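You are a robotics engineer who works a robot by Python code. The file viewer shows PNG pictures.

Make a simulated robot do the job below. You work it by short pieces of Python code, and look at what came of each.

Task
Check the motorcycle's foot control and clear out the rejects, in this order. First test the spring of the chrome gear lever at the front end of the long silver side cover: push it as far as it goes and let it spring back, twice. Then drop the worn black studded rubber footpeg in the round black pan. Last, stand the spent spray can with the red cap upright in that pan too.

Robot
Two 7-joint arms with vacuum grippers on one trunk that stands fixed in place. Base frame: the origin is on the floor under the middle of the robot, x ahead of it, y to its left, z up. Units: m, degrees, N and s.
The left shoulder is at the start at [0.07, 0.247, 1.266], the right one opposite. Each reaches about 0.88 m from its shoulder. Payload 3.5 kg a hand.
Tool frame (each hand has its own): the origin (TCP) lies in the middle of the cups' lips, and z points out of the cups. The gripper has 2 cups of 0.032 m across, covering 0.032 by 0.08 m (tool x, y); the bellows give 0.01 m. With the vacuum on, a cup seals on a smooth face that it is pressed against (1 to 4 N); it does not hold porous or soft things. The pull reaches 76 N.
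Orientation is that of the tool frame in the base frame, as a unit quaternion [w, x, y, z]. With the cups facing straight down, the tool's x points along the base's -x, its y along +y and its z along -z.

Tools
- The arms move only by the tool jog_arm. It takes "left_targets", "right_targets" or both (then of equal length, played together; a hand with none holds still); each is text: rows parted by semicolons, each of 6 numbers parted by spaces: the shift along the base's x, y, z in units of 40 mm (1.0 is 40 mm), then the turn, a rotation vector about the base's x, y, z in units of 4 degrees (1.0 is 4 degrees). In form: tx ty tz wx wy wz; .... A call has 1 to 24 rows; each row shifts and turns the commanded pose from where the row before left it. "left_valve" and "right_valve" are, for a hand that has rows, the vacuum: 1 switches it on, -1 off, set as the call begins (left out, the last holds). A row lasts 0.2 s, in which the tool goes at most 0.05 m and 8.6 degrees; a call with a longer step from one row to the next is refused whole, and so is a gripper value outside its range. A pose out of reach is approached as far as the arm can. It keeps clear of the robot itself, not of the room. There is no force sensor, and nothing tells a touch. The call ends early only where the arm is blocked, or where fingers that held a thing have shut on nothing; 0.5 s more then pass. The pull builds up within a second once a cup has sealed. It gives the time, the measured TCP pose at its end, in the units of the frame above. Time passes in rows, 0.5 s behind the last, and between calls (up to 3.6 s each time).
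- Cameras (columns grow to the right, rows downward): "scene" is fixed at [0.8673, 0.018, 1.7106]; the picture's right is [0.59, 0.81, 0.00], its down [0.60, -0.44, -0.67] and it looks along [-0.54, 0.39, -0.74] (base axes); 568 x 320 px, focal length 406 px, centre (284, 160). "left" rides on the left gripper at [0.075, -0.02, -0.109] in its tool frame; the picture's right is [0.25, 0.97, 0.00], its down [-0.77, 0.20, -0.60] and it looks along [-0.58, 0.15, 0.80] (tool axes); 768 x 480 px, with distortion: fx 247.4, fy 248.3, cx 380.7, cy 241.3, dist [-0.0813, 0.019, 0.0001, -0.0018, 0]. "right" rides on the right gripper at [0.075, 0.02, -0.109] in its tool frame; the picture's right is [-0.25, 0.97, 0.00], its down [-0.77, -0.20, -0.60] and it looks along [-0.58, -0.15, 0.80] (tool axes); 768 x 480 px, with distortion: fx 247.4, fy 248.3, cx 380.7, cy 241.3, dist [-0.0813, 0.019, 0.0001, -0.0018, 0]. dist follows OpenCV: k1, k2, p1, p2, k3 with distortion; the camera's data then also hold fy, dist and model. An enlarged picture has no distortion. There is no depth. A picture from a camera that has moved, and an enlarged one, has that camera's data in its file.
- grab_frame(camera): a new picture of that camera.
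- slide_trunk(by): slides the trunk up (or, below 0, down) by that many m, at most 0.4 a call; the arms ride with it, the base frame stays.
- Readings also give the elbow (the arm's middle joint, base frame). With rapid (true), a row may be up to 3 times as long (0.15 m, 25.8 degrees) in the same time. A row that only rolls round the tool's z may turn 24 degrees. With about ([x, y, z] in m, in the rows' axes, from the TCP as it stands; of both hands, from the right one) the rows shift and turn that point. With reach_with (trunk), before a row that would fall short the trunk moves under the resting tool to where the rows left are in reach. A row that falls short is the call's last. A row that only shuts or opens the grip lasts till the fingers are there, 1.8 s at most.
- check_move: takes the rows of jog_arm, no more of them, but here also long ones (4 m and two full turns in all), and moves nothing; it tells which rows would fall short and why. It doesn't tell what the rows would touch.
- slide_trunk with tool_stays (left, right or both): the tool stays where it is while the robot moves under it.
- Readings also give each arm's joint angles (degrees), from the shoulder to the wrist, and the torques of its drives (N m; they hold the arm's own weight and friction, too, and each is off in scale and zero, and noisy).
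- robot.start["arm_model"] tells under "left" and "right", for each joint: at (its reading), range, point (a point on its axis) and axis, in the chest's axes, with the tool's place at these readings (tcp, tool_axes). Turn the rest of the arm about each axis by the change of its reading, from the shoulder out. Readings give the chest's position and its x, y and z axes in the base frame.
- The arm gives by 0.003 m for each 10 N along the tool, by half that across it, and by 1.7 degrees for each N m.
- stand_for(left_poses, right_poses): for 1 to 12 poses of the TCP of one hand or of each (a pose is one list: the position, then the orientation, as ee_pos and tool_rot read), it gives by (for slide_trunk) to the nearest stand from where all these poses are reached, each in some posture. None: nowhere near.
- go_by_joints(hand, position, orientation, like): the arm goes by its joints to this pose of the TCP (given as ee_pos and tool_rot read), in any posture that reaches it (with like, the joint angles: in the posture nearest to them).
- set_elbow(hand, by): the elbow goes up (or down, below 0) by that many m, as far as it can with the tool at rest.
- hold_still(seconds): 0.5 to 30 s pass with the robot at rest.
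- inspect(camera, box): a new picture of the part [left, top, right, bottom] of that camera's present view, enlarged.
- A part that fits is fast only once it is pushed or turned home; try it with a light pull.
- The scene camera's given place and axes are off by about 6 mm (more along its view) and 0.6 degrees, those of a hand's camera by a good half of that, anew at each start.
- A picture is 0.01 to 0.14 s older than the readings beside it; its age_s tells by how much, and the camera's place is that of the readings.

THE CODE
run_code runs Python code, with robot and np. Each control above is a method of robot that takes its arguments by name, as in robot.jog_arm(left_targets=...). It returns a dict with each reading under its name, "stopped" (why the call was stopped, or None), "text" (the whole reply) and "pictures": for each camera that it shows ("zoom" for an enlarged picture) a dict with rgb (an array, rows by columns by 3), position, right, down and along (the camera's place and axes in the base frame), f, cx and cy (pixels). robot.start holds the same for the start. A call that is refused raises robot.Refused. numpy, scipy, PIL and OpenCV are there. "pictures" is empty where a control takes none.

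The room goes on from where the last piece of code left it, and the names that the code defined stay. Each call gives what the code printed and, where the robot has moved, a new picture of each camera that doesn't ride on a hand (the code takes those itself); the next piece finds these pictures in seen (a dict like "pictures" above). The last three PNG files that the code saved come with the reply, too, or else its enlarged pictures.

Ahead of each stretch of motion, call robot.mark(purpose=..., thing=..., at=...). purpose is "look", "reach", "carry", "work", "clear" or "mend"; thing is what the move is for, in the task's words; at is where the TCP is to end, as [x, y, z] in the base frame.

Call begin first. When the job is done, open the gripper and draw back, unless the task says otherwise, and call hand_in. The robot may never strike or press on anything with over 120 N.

Request:
begin()

```text
The code runs in /workdir/runs/start0.
t: 0.0
left_ee_pos: [0.3951, 0.4988, 1.3228]
left_tool_rot: [0.001, -0.001, 1.0, 0.0]
left_joint angles: [152.4, -4.6, -70.4, 97.9, -65.4, -59.6, -5.8]
left_joint torques: [10.21, -5.91, -3.79, -5.52, 0.09, -0.07, -0.04]
left_elbow: [0.245, 0.2472, 1.5797]
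right_ee_pos: [0.4577, 0.0191, 1.2606]
right_tool_rot: [0.0, 0.0, 1.0, 0.0]
right_joint angles: [142.7, -0.2, 65.6, 90.9, 64.2, -52.3, 1.8]
right_joint torques: [14.85, 5.39, 4.06, -6.21, 0.03, -0.02, -0.09]
right_elbow: [0.2995, -0.2156, 1.5418]
trunk travel left (down, up): [-0.762, 0.078]
chest position: [-0.0009, 0.0011, 1.2654]
chest axes: [[1.0, 0.0004, -0.0002], [-0.0004, 1.0, -0.0001], [0.0002, 0.0001, 1.0]]
at 0 s; pictures: scene
```

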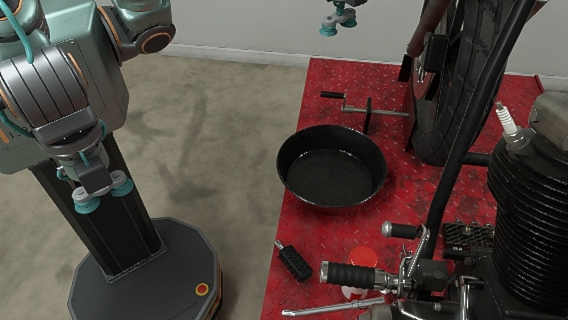

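```python
from PIL import Image
import json
print(robot.start.keys())
print(robot.start['arm_model'])
def save(p,name,s=1):
    im=Image.fromarray(p['rgb'])
    if s!=1: im=im.resize((int(im.width*s),int(im.height*s)),Image.LANCZOS)
    im.save(name)
P0={}
for c in ['scene','left','right']:
    r=robot.grab_frame(camera=c)
    p=r['pictures'][c]; P0[c]=p
    print({k:v for k,v in p.items() if k!='rgb'})
    save(p,c+'.png',2 if c=='scene' else 1.5)
```

```text
dict_keys(['stopped', 'text', 't', 'left_ee_pos', 'left_tool_rot', 'left_joint angles', 'left_joint torques', 'left_elbow', 'right_ee_pos', 'right_tool_rot', 'right_joint angles', 'right_joint torques', 'right_elbow', 'trunk travel left (down, up)', 'chest position', 'chest axes', 'pictures', 'arm_model'])
{'left': {'at': [152.4, -4.56, -70.39, 97.93, -65.44, -59.62, -5.76], 'range': [[-66.0, 170.0], [-23.0, 147.0], [-147.0, 147.0], [2.0, 144.0], [-84.0, 84.0], [-115.0, 115.0], [-172.0, 172.0]], 'point': [[0.0698, 0.174, 0.0001], [0.0698, 0.2465, 0.0001], [0.1193, 0.238, 0.0948], [0.2451, 0.2473, 0.313], [0.3286, 0.4898, 0.286], [0.3953, 0.4966, 0.2467], [0.3953, 0.4966, 0.1917]], 'axis': [[0.0, -1.0, -0.0001], [-0.8863, -0.0001, 0.4632], [-0.4617, 0.0796, -0.8835], [-0.8225, 0.3345, 0.46], [0.5031, 0.0508, 0.8627], [0.1006, -0.9949, -0.0001], [-0.0001, -0.0001, 1.0]], 'slides': [False, False, False, False, False, False, False], 'tcp': [0.3953, 0.4966, 0.0567], 'tool_axes': [[-1.0, -0.0003, -0.0001], [-0.0003, 1.0, 0.0001], [0.0001, 0.0001, -1.0]]}, 'right': {'at': [142.67, -0.23, 65.62, 90.94, 64.18, -52.27, 1.78], 'range': [[-66.0, 170.0], [-23.0, 147.0], [-147.0, 147.0], [2.0, 144.0], [-84.0, 84.0], [-115.0, 115.0], [-172.0, 172.0]], 'point': [[0.0698, -0.1744, 0.0001], [0.0698, -0.2469, 0.0], [0.1348, -0.2465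, 0.0853], [0.2965, -0.2172, 0.2763], [0.3965, 0.0166, 0.2327], [0.4579, 0.0185, 0.1852], [0.4579, 0.0186, 0.1302]], 'axis': [[0.0, -1.0, -0.0001], [0.7952, 0.0001, -0.6063], [0.6063, 0.0039, 0.7952], [-0.7253, 0.4127, 0.551], [-0.6116, -0.0188, -0.7909], [0.0314, -0.9995, -0.0005], [0.0, 0.0005, -1.0]], 'slides': [False, False, False, False, False, False, False], 'tcp': [0.4579, 0.0186, -0.0048], 'tool_axes': [[-1.0, -0.0004, 0.0], [-0.0004, 1.0, 0.0005], [0.0, 0.0005, -1.0]]}}
{'position': array([0.8673, 0.018 , 1.7106]), 'right': array([0.587 , 0.8096, 0.    ]), 'down': array([ 0.6009, -0.4357, -0.6702]), 'along': array([-0.5426,  0.3934, -0.7422]), 'f': 405.8, 'cx': 284.0, 'cy': 160.0, 'age_s': 0.024}
{'position': array([0.3194, 0.4765, 1.4304]), 'right': array([-2.523e-01,  9.676e-01,  1.000e-04]), 'down': array([0.7711, 0.201 , 0.6043]), 'along': array([ 0.5846,  0.1526, -0.7968]), 'f': 247.4, 'cx': 380.7, 'cy': 241.3, 'fy': 248.3, 'dist': array([-0.0813,  0.019 ,  0.0001, -0.0018,  0.    ]), 'model': 'radial', 'age_s': 0.054}
{'position': array([0.3839, 0.0379, 1.3698]), 'right': array([ 2.528e-01,  9.675e-01, -3.000e-04]), 'down': array([ 0.771 , -0.2012,  0.6041]), 'along': array([ 0.5845, -0.1529, -0.7969]), 'f': 247.4, 'cx': 380.7, 'cy': 241.3, 'fy': 248.3, 'dist': array([-0.0813,  0.019 ,  0.0001, -0.0018,  0.    ]), 'model': 'radial', 'age_s': 0.041}
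at 0 s; pictures: scene.png, left.png, right.png
```

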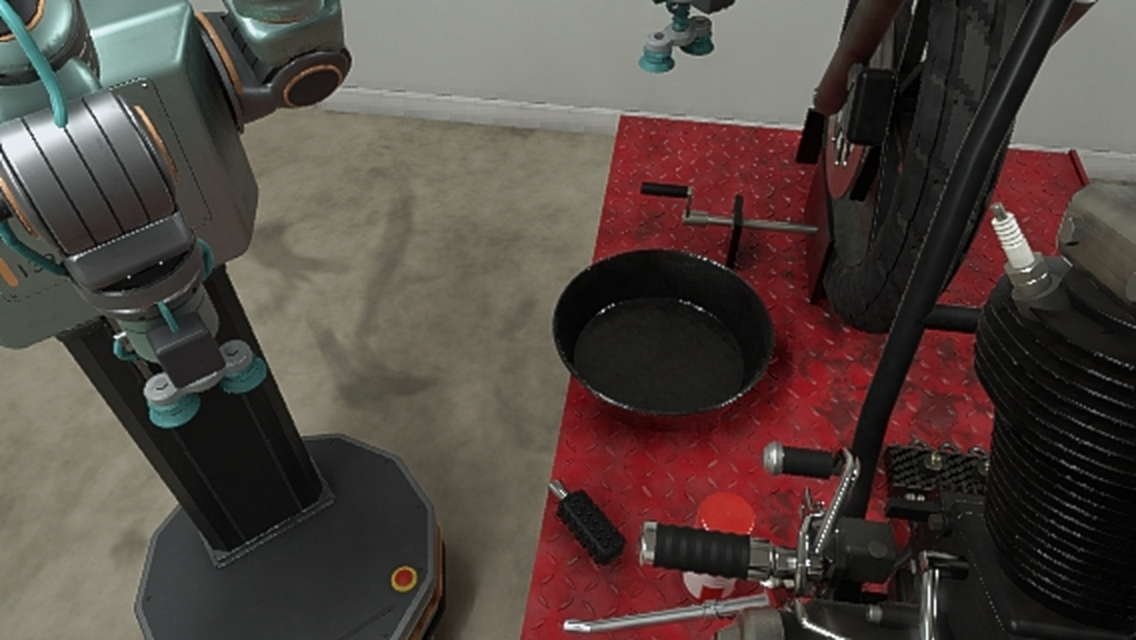

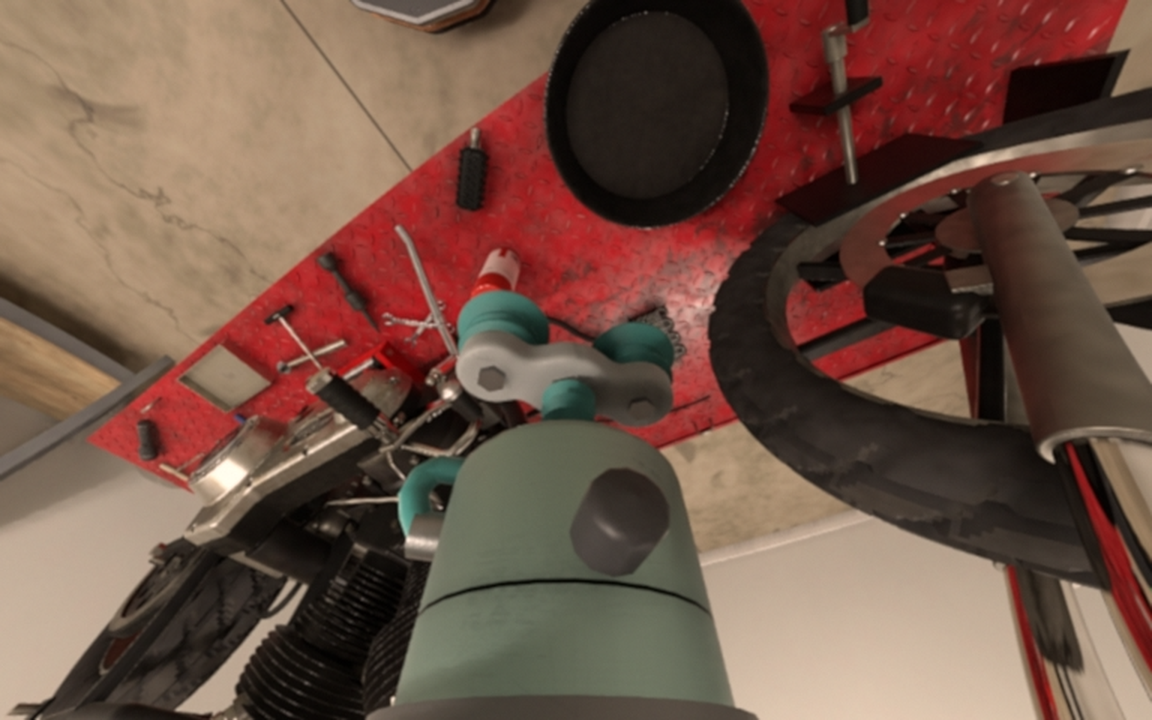

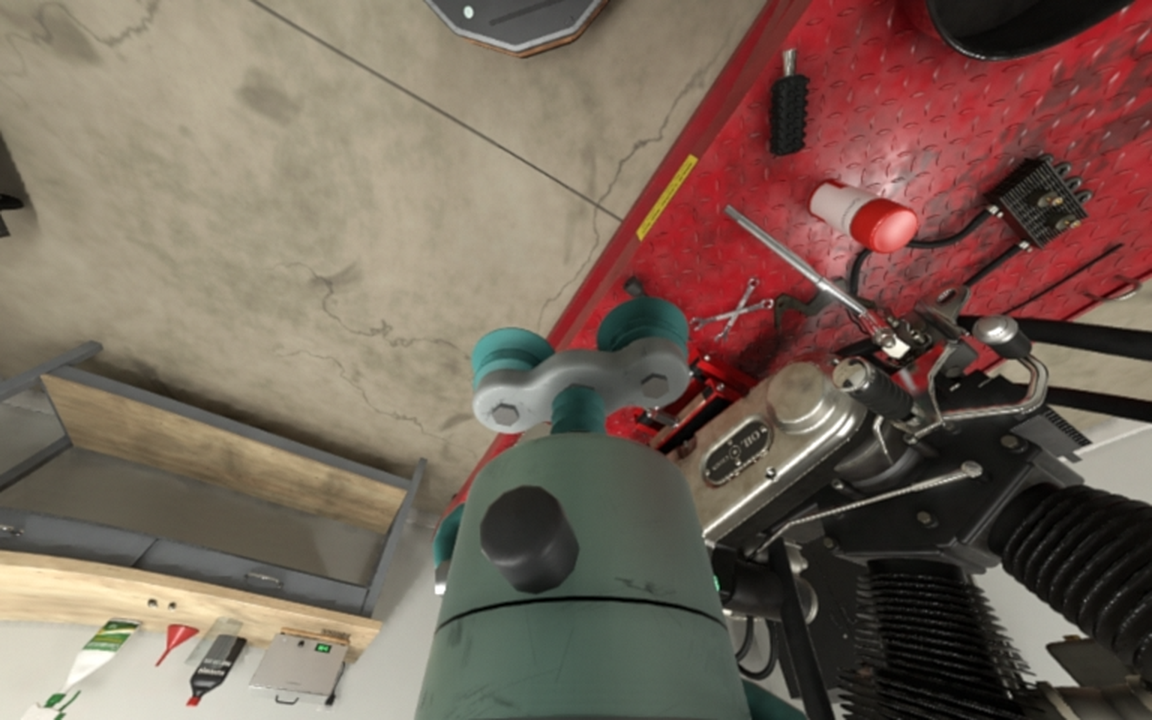

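```python
Z={}
def zoom(c,box,name):
    r=robot.inspect(camera=c,box=box)
    p=r['pictures']['zoom']; Z[name]=p
    print(name,p['rgb'].shape,{k:(np.round(v,4) if not isinstance(v,str) else v) for k,v in p.items() if k!='rgb'})
    save(p,name+'.png')
    return p
zoom('scene',[300,200,480,320],'s_lever')
zoom('right',[530,170,730,330],'r_lever')
zoom('left',[180,200,380,350],'l_lever')
```

```text
s_lever (320, 568, 3) {'position': array([0.8673, 0.018 , 1.7106]), 'right': array([0.587 , 0.8096, 0.    ]), 'down': array([ 0.6009, -0.4357, -0.6702]), 'along': array([-0.5426,  0.3934, -0.7422]), 'f': np.float64(1082.1), 'cx': np.float64(1.3), 'cy': np.float64(-106.7), 'age_s': np.float64(0.024)}
r_lever (480, 768, 3) {'position': array([0.3839, 0.0379, 1.3698]), 'right': array([ 2.528e-01,  9.675e-01, -3.000e-04]), 'down': array([ 0.771 , -0.2012,  0.6041]), 'along': array([ 0.5845, -0.1529, -0.7969]), 'f': np.float64(678.3), 'cx': np.float64(-356.0), 'cy': np.float64(214.1), 'age_s': np.float64(0.041)}
l_lever (480, 768, 3) {'position': array([0.3194, 0.4765, 1.4304]), 'right': array([-2.523e-01,  9.676e-01,  1.000e-04]), 'down': array([0.7711, 0.201 , 0.6043]), 'along': array([ 0.5846,  0.1526, -0.7968]), 'f': np.float64(751.6), 'cx': np.float64(707.4), 'cy': np.float64(131.1), 'age_s': np.float64(0.054)}
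at 0 s; pictures: s_lever.png, r_lever.png, l_lever.png
```

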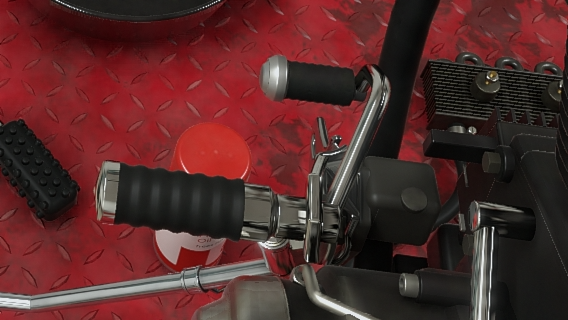

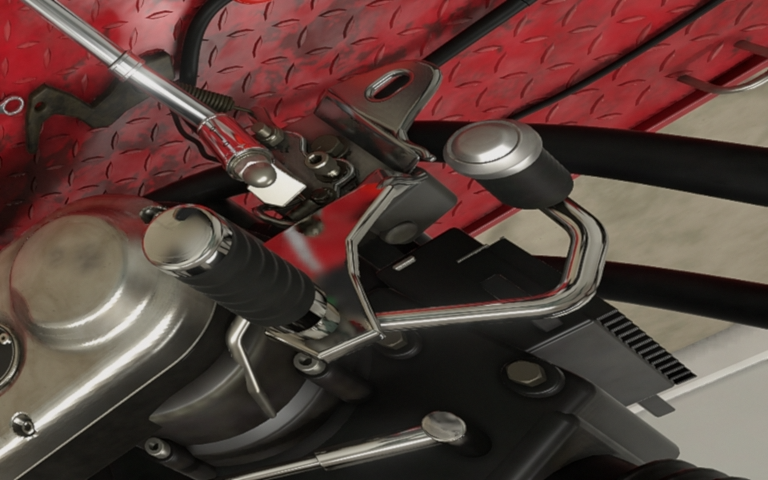

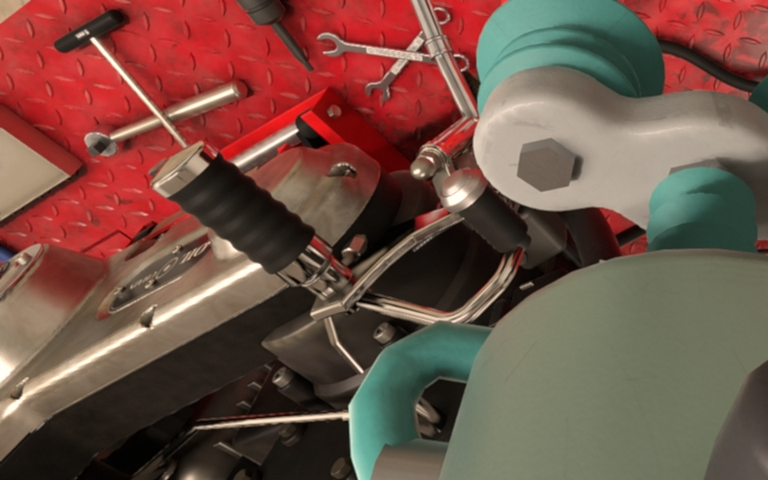

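```python
import cv2
from scipy.spatial.transform import Rotation as Rot
def ray(p,u,v):
    fx=p['f']; fy=p.get('fy',fx)
    if 'dist' in p:
        K=np.array([[fx,0,p['cx']],[0,fy,p['cy']],[0,0,1]])
        x,y=cv2.undistortPointsIter(np.array([[[u,v]]],float),K,np.array(p['dist']),None,None,(3,100,1e-9))[0,0]
    else:
        x=(u-p['cx'])/fx; y=(v-p['cy'])/fy
    d=np.array(p['right'])*x+np.array(p['down'])*y+np.array(p['along'])
    return np.array(p['position']),d/np.linalg.norm(d)
def proj(p,X):
    X=np.atleast_2d(np.array(X,float))-p['position']
    c=np.stack([X@p['right'],X@p['down'],X@p['along']],1)
    fx=p['f']; fy=p.get('fy',fx)
    K=np.array([[fx,0,p['cx']],[0,fy,p['cy']],[0,0,1]])
    return cv2.projectPoints(c,np.zeros(3),np.zeros(3),K,np.array(p.get('dist',np.zeros(5))))[0][:,0]
def tri(*obs):
    A=np.zeros((3,3));b=np.zeros(3);rs=[]
    for p,u,v in obs:
        o,d=ray(p,u,v);M=np.eye(3)-np.outer(d,d);A+=M;b+=M@o;rs.append((o,M))
    X=np.linalg.solve(A,b)
    return X.round(4),[round(float(np.linalg.norm(M@(X-o))),4) for o,M in rs]
def onz(p,u,v,z):
    o,d=ray(p,u,v);return (o+d*(z-o[2])/d[2]).round(4)
print('toe cap',tri((Z['s_lever'],268,78),(Z['r_lever'],485,143),(Z['l_lever'],459,186)))
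print('footrest end',tri((Z['s_lever'],102,191),(Z['r_lever'],178,236),(Z['l_lever'],180,167)))
zoom('scene',[260,220,340,300],'s_peg')
zoom('right',[490,20,570,115],'r_peg')
zoom('left',[280,75,350,150],'l_peg')
```

```text
toe cap (array([0.6551, 0.4006, 1.0807]), [0.0051, 0.0051, 0.0051])
footrest end (array([0.6604, 0.249 , 1.1013]), [0.0054, 0.0042, 0.0059])
s_peg (320, 568, 3) {'position': array([0.8673, 0.018 , 1.7106]), 'right': array([0.587 , 0.8096, 0.    ]), 'down': array([ 0.6009, -0.4357, -0.6702]), 'along': array([-0.5426,  0.3934, -0.7422]), 'f': np.float64(1623.1), 'cx': np.float64(220.0), 'cy': np.float64(-240.0), 'age_s': np.float64(0.024)}
r_peg (480, 768, 3) {'position': array([0.3839, 0.0379, 1.3698]), 'right': array([ 2.528e-01,  9.675e-01, -3.000e-04]), 'down': array([ 0.771 , -0.2012,  0.6041]), 'along': array([ 0.5845, -0.1529, -0.7969]), 'f': np.float64(1075.0), 'cx': np.float64(-314.7), 'cy': np.float64(1048.0), 'age_s': np.float64(0.041)}
l_peg (480, 768, 3) {'position': array([0.3194, 0.4765, 1.4304]), 'right': array([-2.523e-01,  9.676e-01,  1.000e-04]), 'down': array([0.7711, 0.201 , 0.6043]), 'along': array([ 0.5846,  0.1526, -0.7968]), 'f': np.float64(1458.3), 'cx': np.float64(784.9), 'cy': np.float64(1022.5), 'age_s': np.float64(0.054)}
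at 0 s; pictures: s_peg.png, r_peg.png, l_peg.png
```

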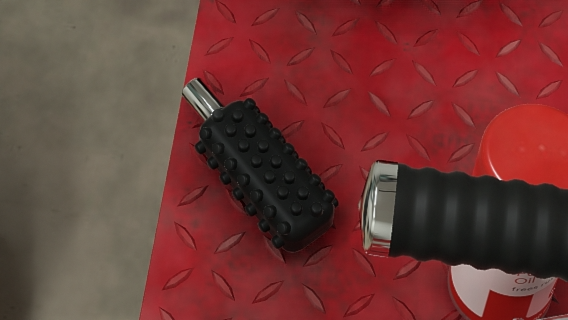

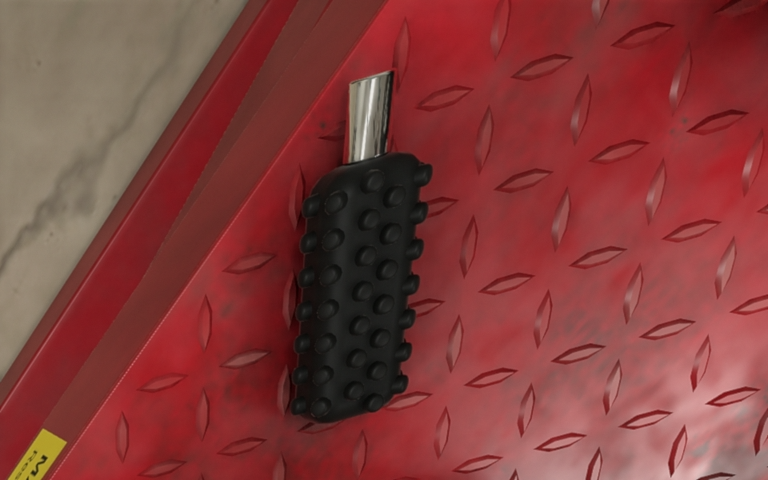

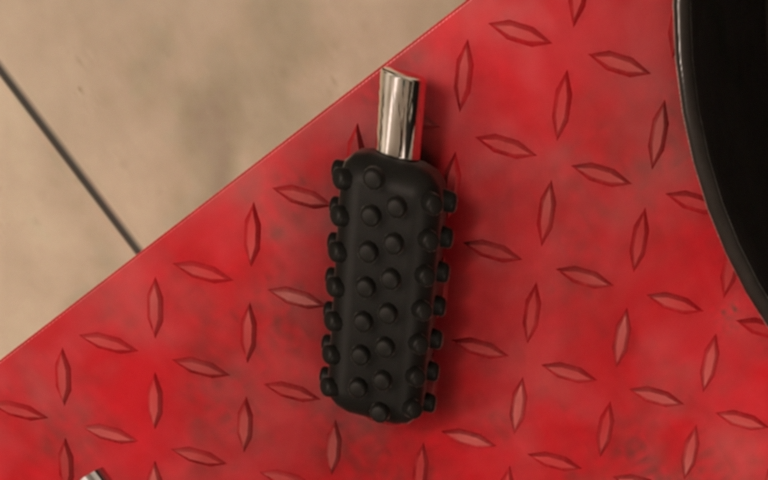

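```python
print('peg stud first',tri((Z['s_peg'],237,116),(Z['r_peg'],375,183),(Z['l_peg'],372,178)))
print('peg stud last',tri((Z['s_peg'],317,210),(Z['r_peg'],376,403),(Z['l_peg'],379,413)))
zoom('scene',[325,235,405,315],'s_can')
zoom('right',[530,105,630,185],'r_can')
zoom('left',[300,150,370,220],'l_can')
```

```text
peg stud first (array([0.441 , 0.3385, 0.7678]), [0.0045, 0.0052, 0.0008])
peg stud last (array([0.5273, 0.3452, 0.7707]), [0.0056, 0.0044, 0.0052])
s_can (320, 568, 3) {'position': array([0.8673, 0.018 , 1.7106]), 'right': array([0.587 , 0.8096, 0.    ]), 'down': array([ 0.6009, -0.4357, -0.6702]), 'along': array([-0.5426,  0.3934, -0.7422]), 'f': np.float64(1623.1), 'cx': np.float64(-40.0), 'cy': np.float64(-300.0), 'age_s': np.float64(0.024)}
r_can (480, 768, 3) {'position': array([0.3839, 0.0379, 1.3698]), 'right': array([ 2.528e-01,  9.675e-01, -3.000e-04]), 'down': array([ 0.771 , -0.2012,  0.6041]), 'along': array([ 0.5845, -0.1529, -0.7969]), 'f': np.float64(1314.1), 'cx': np.float64(-753.1), 'cy': np.float64(788.8), 'age_s': np.float64(0.041)}
l_can (480, 768, 3) {'position': array([0.3194, 0.4765, 1.4304]), 'right': array([-2.523e-01,  9.676e-01,  1.000e-04]), 'down': array([0.7711, 0.201 , 0.6043]), 'along': array([ 0.5846,  0.1526, -0.7968]), 'f': np.float64(1662.6), 'cx': np.float64(695.6), 'cy': np.float64(622.6), 'age_s': np.float64(0.054)}
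at 0 s; pictures: s_can.png, r_can.png, l_can.png
```

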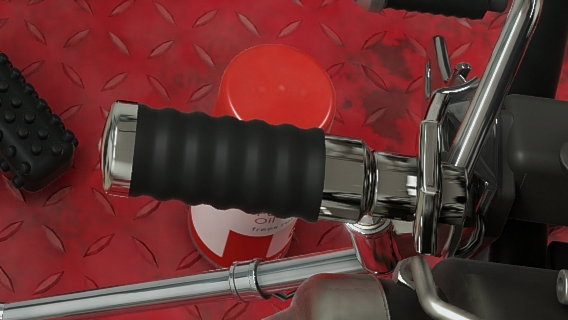

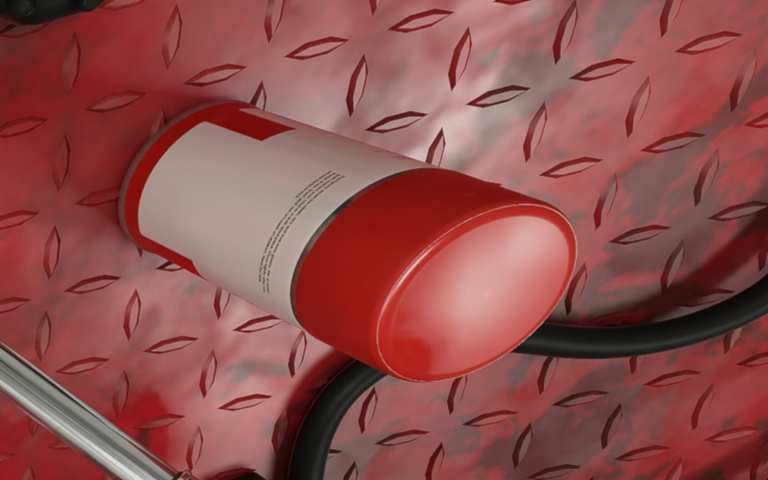

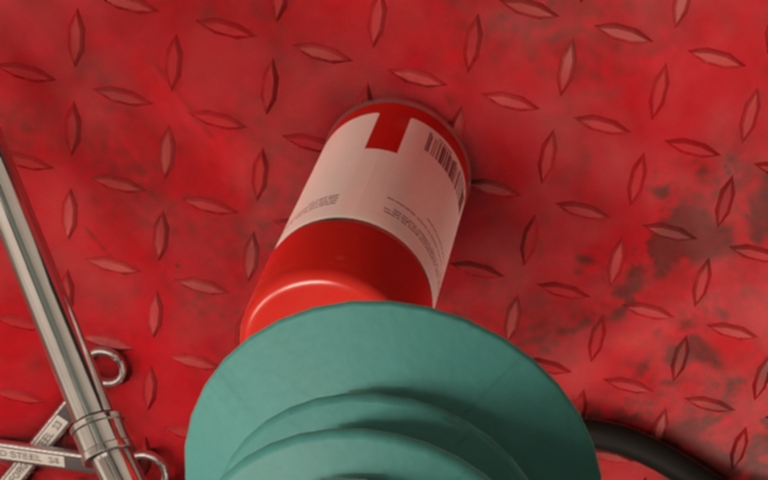

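```python
print('cap top',tri((Z['s_can'],278,90),(Z['r_can'],480,290)))
zoom('scene',[265,115,400,215],'s_pan')
zoom('left',[350,0,530,160],'l_pan')
zoom('right',[590,0,768,110],'r_pan')
```

```text
cap top (array([0.6187, 0.4099, 0.9141]), [0.0024, 0.0024])
s_pan (320, 568, 3) {'position': array([0.8673, 0.018 , 1.7106]), 'right': array([0.587 , 0.8096, 0.    ]), 'down': array([ 0.6009, -0.4357, -0.6702]), 'along': array([-0.5426,  0.3934, -0.7422]), 'f': np.float64(1298.5), 'cx': np.float64(128.8), 'cy': np.float64(144.0), 'age_s': np.float64(0.024)}
l_pan (480, 768, 3) {'position': array([0.3194, 0.4765, 1.4304]), 'right': array([-2.523e-01,  9.676e-01,  1.000e-04]), 'down': array([0.7711, 0.201 , 0.6043]), 'along': array([ 0.5846,  0.1526, -0.7968]), 'f': np.float64(658.0), 'cx': np.float64(209.3), 'cy': np.float64(697.4), 'age_s': np.float64(0.054)}
r_pan (480, 768, 3) {'position': array([0.3839, 0.0379, 1.3698]), 'right': array([ 2.528e-01,  9.675e-01, -3.000e-04]), 'down': array([ 0.771 , -0.2012,  0.6041]), 'along': array([ 0.5845, -0.1529, -0.7969]), 'f': np.float64(963.1), 'cx': np.float64(-871.8), 'cy': np.float64(1028.8), 'age_s': np.float64(0.041)}
at 0 s; pictures: s_pan.png, l_pan.png, r_pan.png
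```

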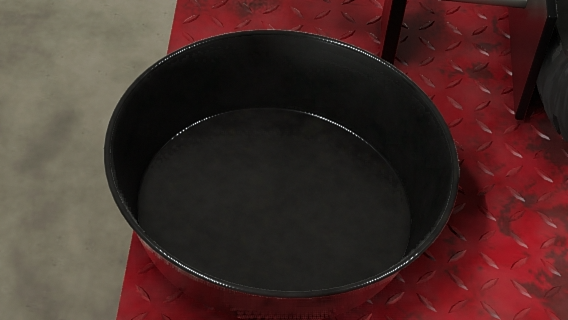

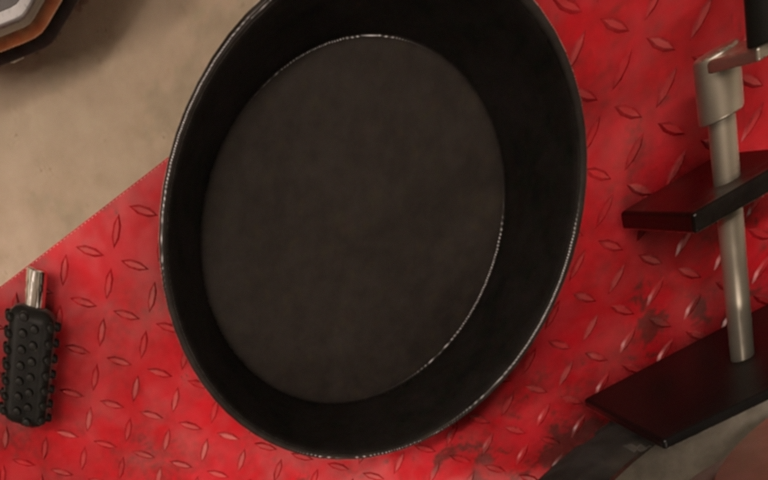

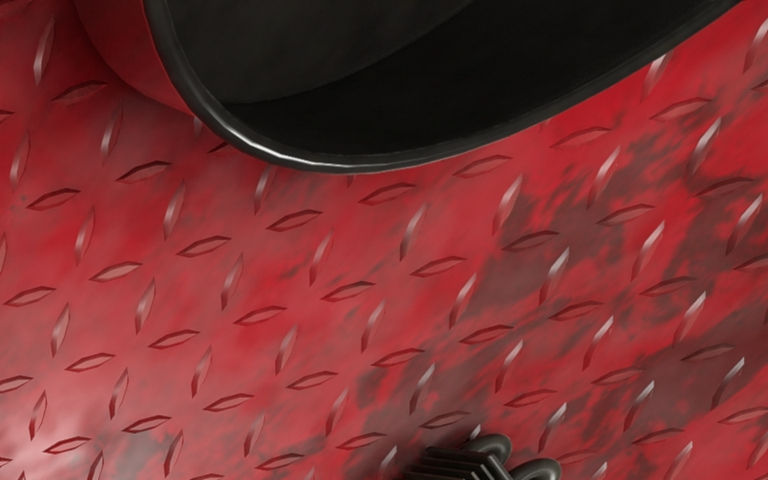

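```python
zoom('scene',[50,150,160,225],'s_rg')
zoom('scene',[300,0,390,50],'s_lg')
zoom('scene',[0,0,240,230],'s_arm')
```

```text
s_rg (320, 568, 3) {'position': array([0.8673, 0.018 , 1.7106]), 'right': array([0.587 , 0.8096, 0.    ]), 'down': array([ 0.6009, -0.4357, -0.6702]), 'along': array([-0.5426,  0.3934, -0.7422]), 'f': np.float64(1731.3), 'cx': np.float64(1047.7), 'cy': np.float64(42.7), 'age_s': np.float64(0.024)}
s_lg (320, 568, 3) {'position': array([0.8673, 0.018 , 1.7106]), 'right': array([0.587 , 0.8096, 0.    ]), 'down': array([ 0.6009, -0.4357, -0.6702]), 'along': array([-0.5426,  0.3934, -0.7422]), 'f': np.float64(2560.9), 'cx': np.float64(-101.0), 'cy': np.float64(1009.8), 'age_s': np.float64(0.024)}
s_arm (320, 568, 3) {'position': array([0.8673, 0.018 , 1.7106]), 'right': array([0.587 , 0.8096, 0.    ]), 'down': array([ 0.6009, -0.4357, -0.6702]), 'along': array([-0.5426,  0.3934, -0.7422]), 'f': np.float64(564.6), 'cx': np.float64(395.1), 'cy': np.float64(222.6), 'age_s': np.float64(0.024)}
at 0 s; pictures: s_rg.png, s_lg.png, s_arm.png
```

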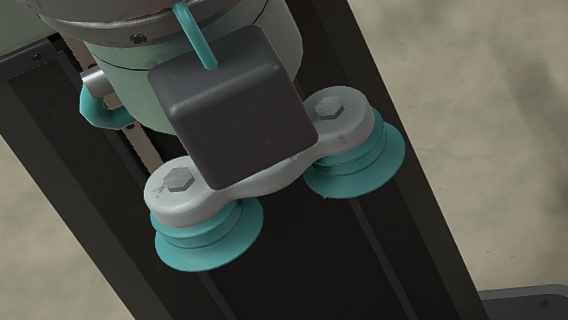

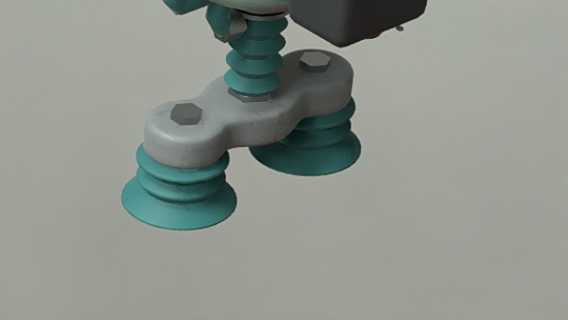

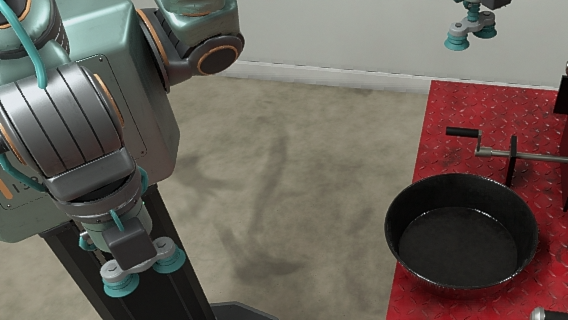

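```python
for s,n in(('right','s_rg'),('left','s_lg')):
    t=np.array(robot.start[s+'_ee_pos'])
    print(proj(Z[n],[t+[0,-.024,0],t+[0,.024,0]]))
def tiles(c,box,step):
    out=[]
    W,H=(568,320) if c=='scene' else (768,480)
    sx=step; sy=int(step*H/W)
    for y in range(box[1],box[3],sy-4):
        for x in range(box[0],box[2],sx-4):
            x0=min(x,W-sx);y0=min(y,H-sy)
            out.append(robot.inspect(camera=c,box=[x0,y0,x0+sx,y0+sy])['pictures']['zoom'])
    return out
T={}
T['scene']=tiles('scene',[250,0,568,320],142)
T['left']=tiles('left',[150,0,768,400],160)
T['right']=tiles('right',[420,0,768,480],160)
def ortho(ts,z,x0=0.1,x1=0.9,y0=0.1,y1=0.9,res=0.0008):
    xs=np.arange(x1,x0,-res); ys=np.arange(y1,y0,-res)
    Xg,Yg=np.meshgrid(xs,ys,indexing='ij')
    X=np.stack([Xg,Yg,np.full_like(Xg,z)],-1)
    return render(ts,X)
def render(ts,X):
    out=np.zeros(X.shape,np.uint8)
    for p in ts:
        D=X-p['position']
        zc=D@p['along']
        u=(D@p['right']/zc*p['f']+p['cx']).astype(np.float32); v=(D@p['down']/zc*p['f']+p['cy']).astype(np.float32)
        h,w=p['rgb'].shape[:2]
        m=(u>1)&(v>1)&(u<w-2)&(v<h-2)&(zc>0)
        im=cv2.remap(p['rgb'],u-0.5,v-0.5,cv2.INTER_LINEAR)
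        out[m]=im[m]
    return out
O={c:ortho(T[c],0.735) for c in T}
for c in O: Image.fromarray(O[c]).save('o_'+c+'.png')
```

```text
[[228.36735227 249.73238045]
 [374.54184648 178.86820975]]
[[226.81074064 221.20057   ]
 [352.48383152 169.13372765]]
at 0 s; pictures: o_scene.png, o_left.png, o_right.png
```

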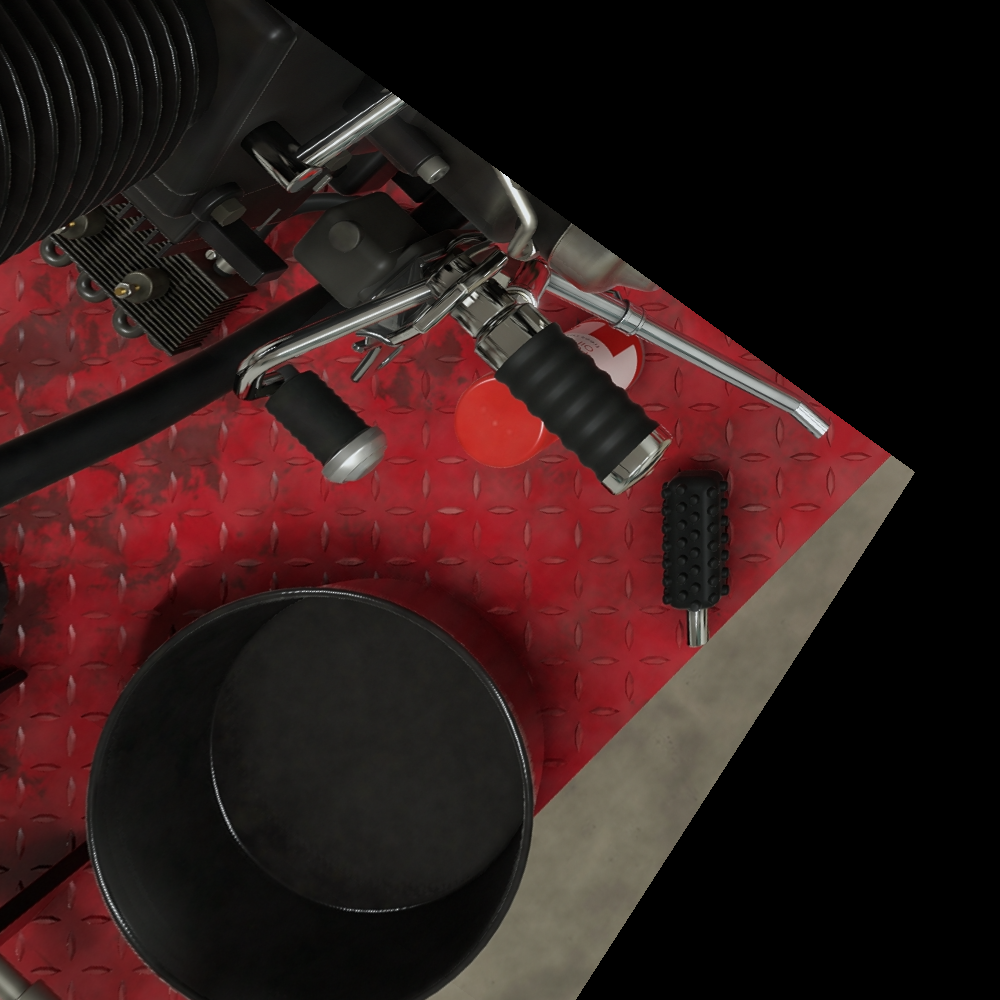

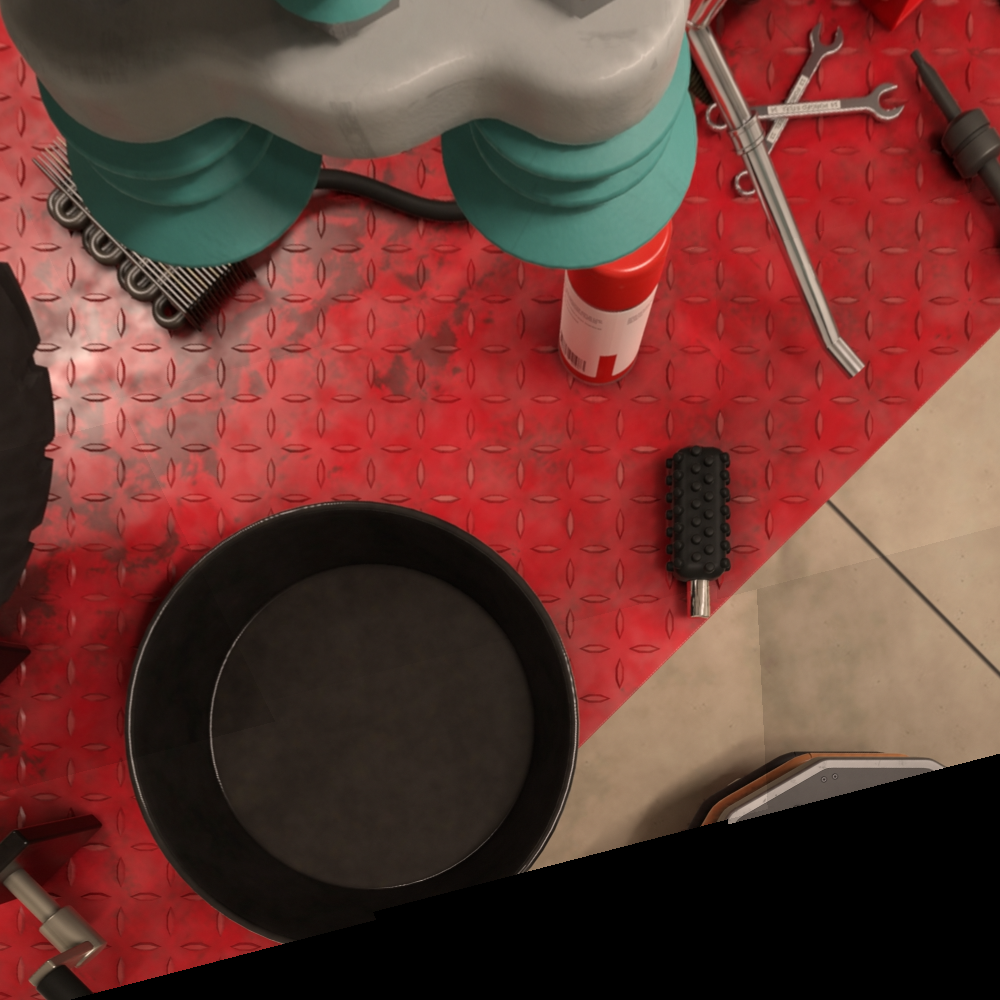

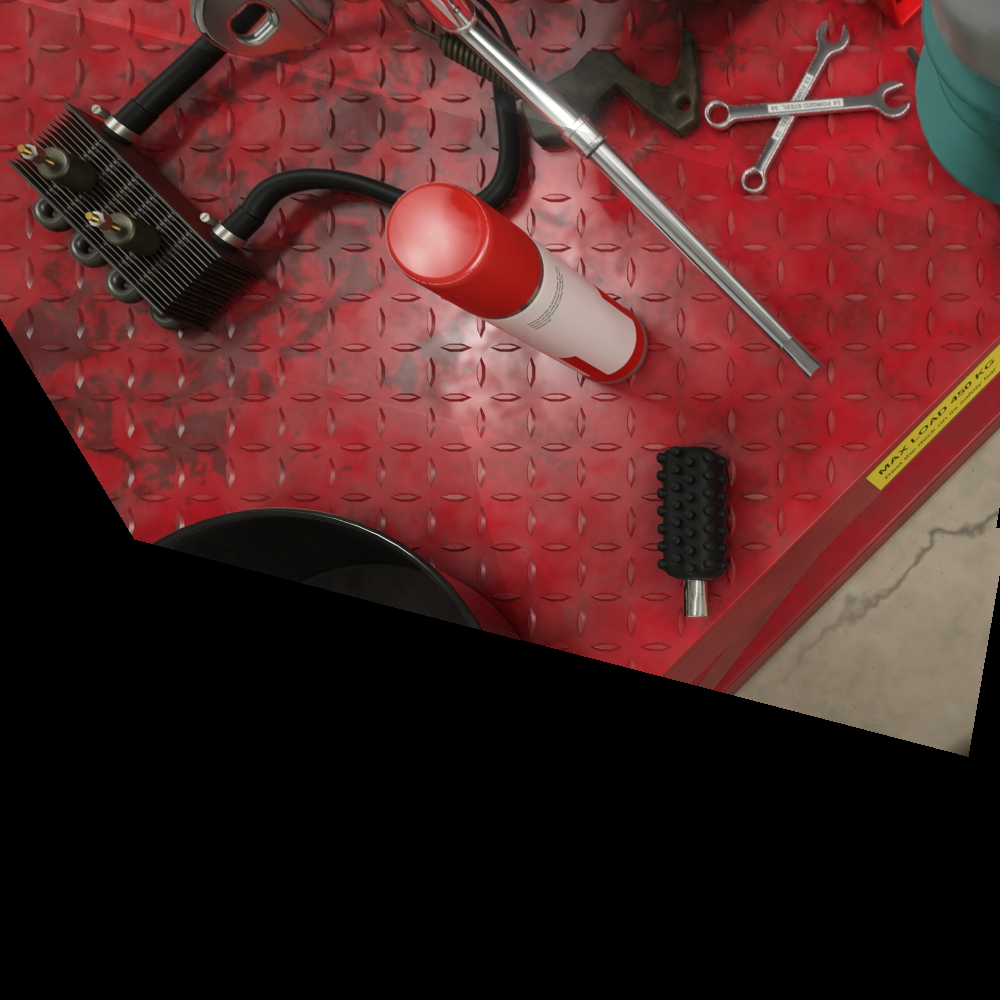

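```python
from scipy import ndimage as ndi
from scipy.optimize import least_squares
tm=np.zeros((21*8,45*8),np.uint8)
xx=np.linspace(-16,16,40); yy=3.6*(1-(xx/16)**2)
for s in(1,-1):
    cv2.polylines(tm,[np.stack([(xx+22.5)*8,(s*yy+10.5)*8],1).astype(np.int32)],False,255,12)
tm=cv2.resize(tm,(45,21),interpolation=cv2.INTER_AREA).astype(np.float32)
def diamonds(im,thr=0.5):
    g=im[...,0].astype(np.float32)
    bh=cv2.morphologyEx(g,cv2.MORPH_BLACKHAT,np.ones((5,5)))
    R=cv2.matchTemplate(bh,tm,cv2.TM_CCOEFF_NORMED)
    m=(R==ndi.maximum_filter(R,31))&(R>thr)
    pts=[]
    for v,u in zip(*np.nonzero(m)):
        if 0<v<R.shape[0]-1 and 0<u<R.shape[1]-1:
            c=im[v+10,u+22].astype(int)
            if c[0]<c[1]*1.3+10: continue
            du=0.5*(R[v,u-1]-R[v,u+1])/(R[v,u-1]-2*R[v,u]+R[v,u+1]); dv=0.5*(R[v-1,u]-R[v+1,u])/(R[v-1,u]-2*R[v,u]+R[v+1,u])
            pts.append((u+22+du,v+10+dv))
    return np.array(pts)
DM={c:diamonds(O[c]) for c in O}
vis=np.zeros((1000,1000,3),np.uint8)
for c,col in zip(DM,[(255,0,0),(0,255,0),(80,160,255)]):
    print(c,len(DM[c]))
    for u,v in DM[c]: cv2.circle(vis,(int(u),int(v)),3,col,-1)
Image.fromarray(vis).save('dm.png')
zoom('left',[290,180,470,300],'l_cups')
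zoom('right',[295,180,475,300],'r_cups')
```

```text
scene 58
left 118
right 115
l_cups (480, 768, 3) {'position': array([0.3194, 0.4765, 1.4304]), 'right': array([-2.523e-01,  9.676e-01,  1.000e-04]), 'down': array([0.7711, 0.201 , 0.6043]), 'along': array([ 0.5846,  0.1526, -0.7968]), 'f': np.float64(976.5), 'cx': np.float64(385.8), 'cy': np.float64(245.2), 'age_s': np.float64(0.054)}
r_cups (480, 768, 3) {'position': array([0.3839, 0.0379, 1.3698]), 'right': array([ 2.528e-01,  9.675e-01, -3.000e-04]), 'down': array([ 0.771 , -0.2012,  0.6041]), 'along': array([ 0.5845, -0.1529, -0.7969]), 'f': np.float64(975.8), 'cx': np.float64(365.4), 'cy': np.float64(245.3), 'age_s': np.float64(0.041)}
at 0 s; pictures: dm.png, l_cups.png, r_cups.png
```

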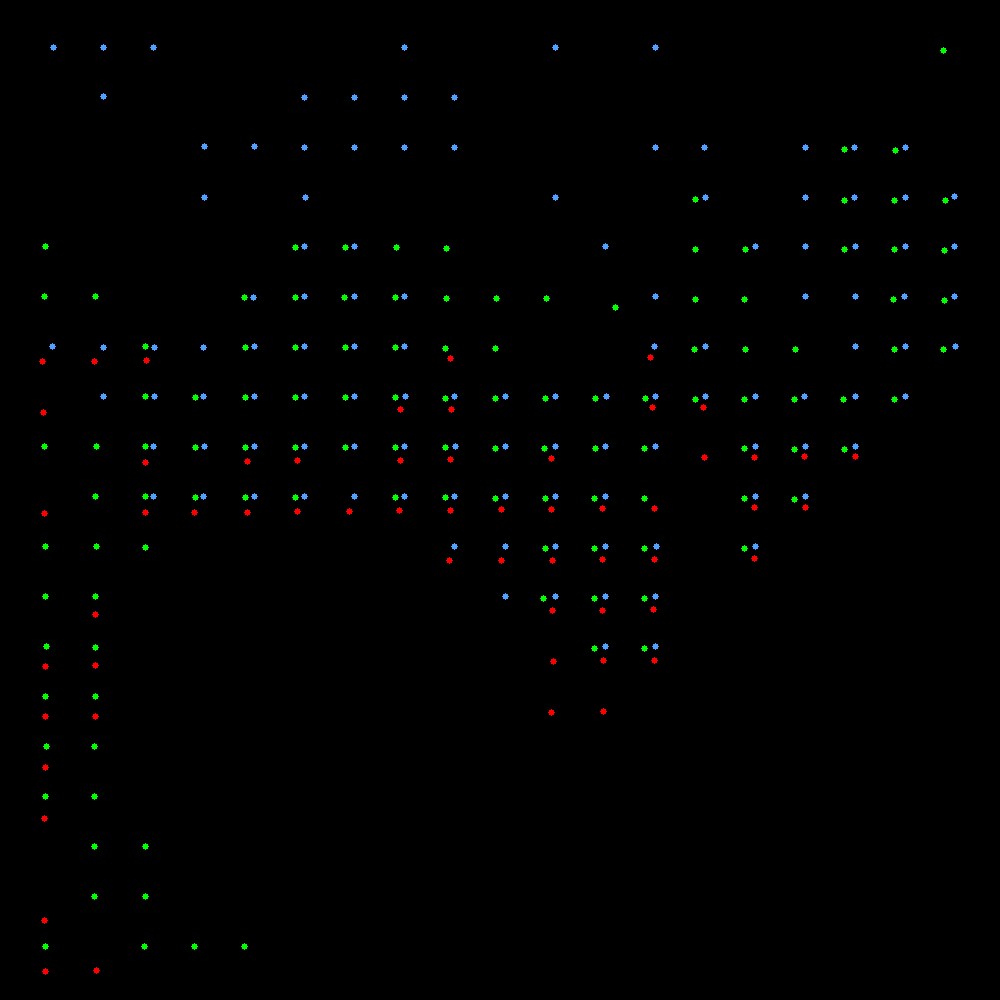

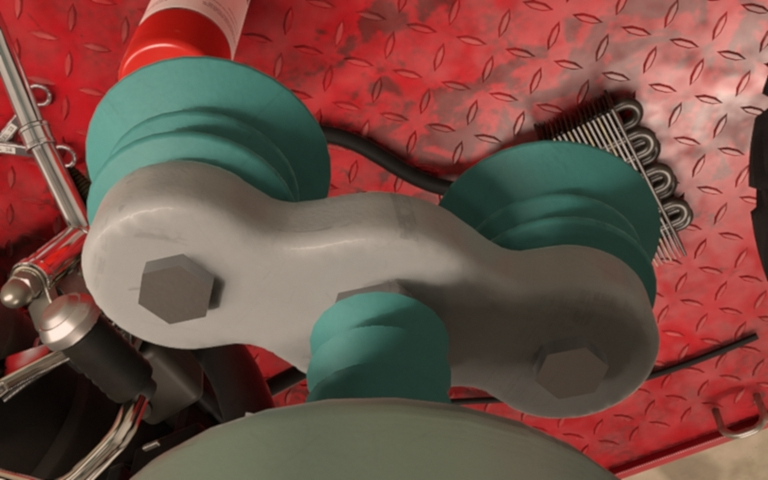

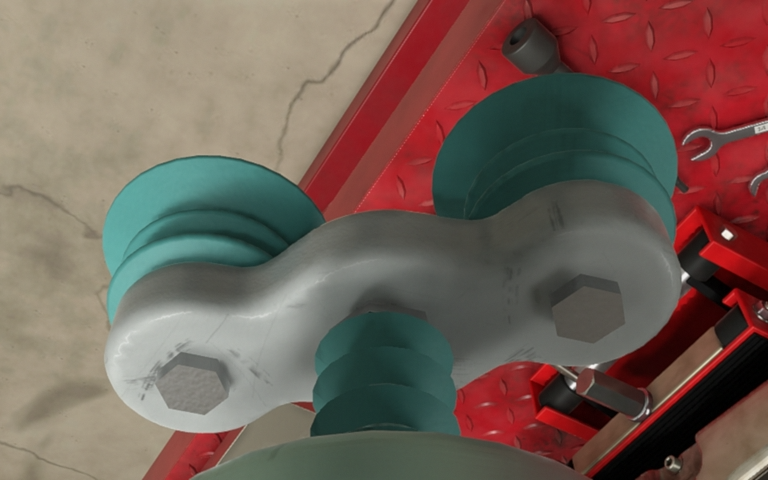

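```python
def corr(p,d):
    # d: shift and rotation in the camera's own axes
    Rm=np.stack([p['right'],p['down'],p['along']],1)
    U,_,Vt=np.linalg.svd(Rm);Rm=U@Vt
    q=dict(p); q['position']=np.array(p['position'])+Rm@d[:3]
    R2=Rm@Rot.from_rotvec(d[3:]).as_matrix()
    q['right'],q['down'],q['along']=R2.T
    return q
def pin(p,X):
    D=np.atleast_2d(X)-p['position']; z=D@p['along']
    return np.stack([D@p['right']/z,D@p['down']/z],1)
LAT={}
off={'scene':(0,12),'left':(-5,-2),'right':(5,-3)}
for c in DM:
    d=DM[c]; ij=np.round((d-off[c])/50)
    X=np.stack([0.9-d[:,1]*.0008,0.9-d[:,0]*.0008,np.full(len(d),.735)],1)
    LAT[c]=(ij,pin(P0[c],X))
cupout={'l_cups':{-1:[(86,155),(97,111),(130,75),(195,56),(250,68),(300,101),(325,140),(330,180)],1:[(445,194),(480,160),(545,141),(600,152),(642,180),(660,222)]},
 'r_cups':{-1:[(103,245),(115,203),(150,172),(210,155),(262,166),(300,190),(322,218)],1:[(433,185),(445,140),(485,99),(565,73),(620,84),(662,118),(678,168)]}}
tcp0={'left':np.array([0.3950,0.4975,1.3223]),'right':np.array([0.4580,0.0187,1.2607])}
def onz_(p,u,v,z):
    o,d=ray(p,u,v);return (o+d*(z-o[2])/d[2])
def res(x,show=False):
    D={c:x[6*i:6*i+6] for i,c in enumerate(['scene','left','right'])}
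    x0,y0,z0,th=x[18:22]; r=[]
    for c in D:
        ij,ob=LAT[c]
        a=-(ij[:,1]-10)*.04; b=-(ij[:,0]-10)*.04
        X=np.stack([x0+a*np.cos(th)-b*np.sin(th),y0+a*np.sin(th)+b*np.cos(th),np.full(len(a),z0)],1)
        e=(pin(corr(P0[c],D[c]),X)-ob).ravel()/0.0015; r.append(e)
        if show: print(c,np.median(np.abs(e)))
        s=1 if c=='scene' else 0.6
        r.append(D[c]/(np.array([.004,.004,.007,.007,.007,.007])*s))
    for s,n in(('left','l_cups'),('right','r_cups')):
        q=corr(Z[n],D[s])
        for k,pts in cupout[n].items():
            e=np.array([np.linalg.norm(onz_(q,u,v,tcp0[s][2]+x[23])[:2]-tcp0[s][:2]-[0,k*.024])-x[22] for u,v in pts])/0.001
            r.append(e)
            if show: print(n,e.round(1))
    for s,n,ob in(('right','s_rg',[(209,228),(354,155)]),('left','s_lg',[(179,200),(305,147)])):
        q=corr(Z[n],D['scene']);t=tcp0[s]+[0,0,x[23]]
        e=(proj(q,[t+[0,-.024,0],t+[0,.024,0]])-ob).ravel()/3; r.append(e)
        if show: print(n,e.round(1))
    r.append([(x[22]-.016)/.0005,x[23]/.001])
    return np.concatenate(r)
sol=least_squares(res,np.r_[np.zeros(18),.5,.5,.735,0,.016,0],loss='soft_l1',x_scale=0.005)
res(sol.x,True); print(sol.x.round(4).reshape(-1,6))
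DC={c:sol.x[6*i:6*i+6] for i,c in enumerate(['scene','left','right'])}
cam={'s':'scene','l':'left','r':'right'}
def C(n): return corr(Z[n],DC[cam[n[0]]])
print('toe cap',tri((C('s_lever'),268,78),(C('r_lever'),485,143),(C('l_lever'),459,186)))
print('footrest end',tri((C('s_lever'),102,191),(C('r_lever'),178,236),(C('l_lever'),180,167)))
print('peg stud first',tri((C('s_peg'),237,116),(C('r_peg'),375,183),(C('l_peg'),372,178)))
print('peg stud last',tri((C('s_peg'),317,210),(C('r_peg'),376,403),(C('l_peg'),379,413)))
print('cap top',tri((C('s_can'),278,90),(C('r_can'),480,290)))
```

```text
scene 0.18436324822448946
left 0.31870565248172855
right 0.12899312939040897
l_cups [ 3.2  2.5  1.7  0.5 -0.9 -1.9 -2.4 -2.5]
l_cups [ 2.   1.6  0.4 -1.1 -1.7 -1.9]
r_cups [-0.4 -0.7 -0.5  0.5  0.7  0.9  0.9]
r_cups [-1.8 -1.4 -0.8  0.6  1.4  2.1  2.8]
s_rg [-1.5  4.8 -1.   5.1]
s_lg [ 3.2 -0.2  3.2 -0.3]
[[ 9.100e-03  7.100e-03  1.600e-03  1.800e-03 -2.800e-03  1.210e-02]
 [ 9.000e-04  3.800e-03 -4.300e-03  6.200e-03 -1.000e-02 -5.400e-03]
 [-0.000e+00 -1.400e-03 -6.300e-03 -1.400e-03 -4.200e-03  1.600e-03]
 [ 5.003e-01  4.952e-01  7.376e-01 -2.200e-03  1.640e-02 -2.000e-04]]
toe cap (array([0.6591, 0.3996, 1.0803]), [0.002, 0.001, 0.0014])
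footrest end (array([0.6638, 0.2476, 1.1028]), [0.0009, 0.0015, 0.0019])
peg stud first (array([0.4417, 0.3353, 0.7697]), [0.0074, 0.0023, 0.0054])
peg stud last (array([0.5282, 0.3418, 0.772 ]), [0.0006, 0.0007, 0.0003])
cap top (array([0.6222, 0.4152, 0.9051]), [0.0007, 0.0007])
at 0 s; pictures: none, as the robot has not moved
```

```python
def res(x,show=False):
    D={c:x[6*i:6*i+6] for i,c in enumerate(['scene','left','right'])}
    x0,y0,z0,th=x[18:22]; r=[]; pit=x[24]; sp=x[25]
    tc={'left':tcp0['left']+x[26:29],'right':tcp0['right']+x[29:32]}
    for c in D:
        ij,ob=LAT[c]
        a=-(ij[:,1]-10)*pit; b=-(ij[:,0]-10)*pit
        X=np.stack([x0+a*np.cos(th)-b*np.sin(th),y0+a*np.sin(th)+b*np.cos(th),np.full(len(a),z0)],1)
        e=(pin(corr(P0[c],D[c]),X)-ob).ravel()/0.001; r.append(e)
        if show: print(c,np.median(np.abs(e)))
        s=1 if c=='scene' else 0.6
        r.append(D[c]/(np.array([.005,.005,.008,.008,.008,.008])*s))
    for s,n in(('left','l_cups'),('right','r_cups')):
        q=corr(Z[n],D[s])
        for k,pts in cupout[n].items():
            e=np.array([np.linalg.norm(onz_(q,u,v,tc[s][2]+x[23])[:2]-tc[s][:2]-[0,k*sp])-x[22] for u,v in pts])/0.0004
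            r.append(e)
            if show: print(n,e.round(1))
    for s,n,ob in(('right','s_rg',[(209,228),(354,155)]),('left','s_lg',[(179,200),(305,147)])):
        q=corr(Z[n],D['scene']);t=tc[s]+[0,0,x[23]]
        e=(proj(q,[t+[0,-sp,0],t+[0,sp,0]])-ob).ravel()/2; r.append(e)
        if show: print(n,e.round(1))
    r.append([(x[22]-.016)/.0005,x[23]/.001,(sp-.024)/.0005]); r.append(x[26:32]/.001)
    return np.concatenate(r)
sol=least_squares(res,np.r_[np.zeros(18),.5,.5,.735,0,.016,0,.04,.024,np.zeros(6)],loss='soft_l1',f_scale=3,x_scale=0.005)
res(sol.x,True); np.set_printoptions(suppress=True,precision=4); print(sol.x[:24].reshape(-1,6),sol.x[24:])
DC={c:sol.x[6*i:6*i+6] for i,c in enumerate(['scene','left','right'])}
print('toe cap',tri((C('s_lever'),268,78),(C('r_lever'),485,143),(C('l_lever'),459,186)))
print('footrest end',tri((C('s_lever'),102,191),(C('r_lever'),178,236),(C('l_lever'),180,167)))
print('peg stud last',tri((C('s_peg'),317,210),(C('r_peg'),376,403),(C('l_peg'),379,413)))
print('peg stud first',tri((C('r_peg'),375,183),(C('l_peg'),372,178)))
print('cap top',tri((C('s_can'),278,90),(C('r_can'),480,290)))
```

```text
scene 0.15513881920513078
left 0.16434243145679872
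right 0.17887361451027206
l_cups [ 0.4 -0.3 -0.1  0.4 -0.1  0.1  0.2  0.2]
l_cups [-0.1  0.6  0.3 -0.9 -0.3  0.6]
r_cups [ 0.2 -0.6 -0.8  0.5  0.3 -0.2 -0.5]
r_cups [-0.1  0.3  0.1  0.3 -0.  -0.2  0.3]
s_rg [ 0.1 -0.4  0.   0.8]
s_lg [ 0.3 -0.4 -0.  -0.1]
[[ 0.0079  0.0041 -0.0067 -0.0071  0.0024  0.0063]
 [ 0.0016  0.0026 -0.0022  0.0035 -0.0009 -0.0031]
 [-0.0013 -0.0016 -0.0032 -0.0029 -0.0041 -0.0004]
 [ 0.5047  0.5043  0.7184 -0.0002  0.0164 -0.0002]] [ 0.041   0.024  -0.0001 -0.0005 -0.0008 -0.0001  0.0003  0.0006]
toe cap (array([0.6641, 0.404 , 1.0732]), [0.0012, 0.0003, 0.0011])
footrest end (array([0.6688, 0.2498, 1.0955]), [0.0011, 0.0007, 0.0016])
peg stud last (array([0.5333, 0.3468, 0.755 ]), [0.0005, 0.0006, 0.0003])
peg stud first (array([0.4422, 0.3358, 0.7567]), [0.0004, 0.0004])
cap top (array([0.6281, 0.421 , 0.8932]), [0.0003, 0.0003])
at 0 s; pictures: none, as the robot has not moved
```

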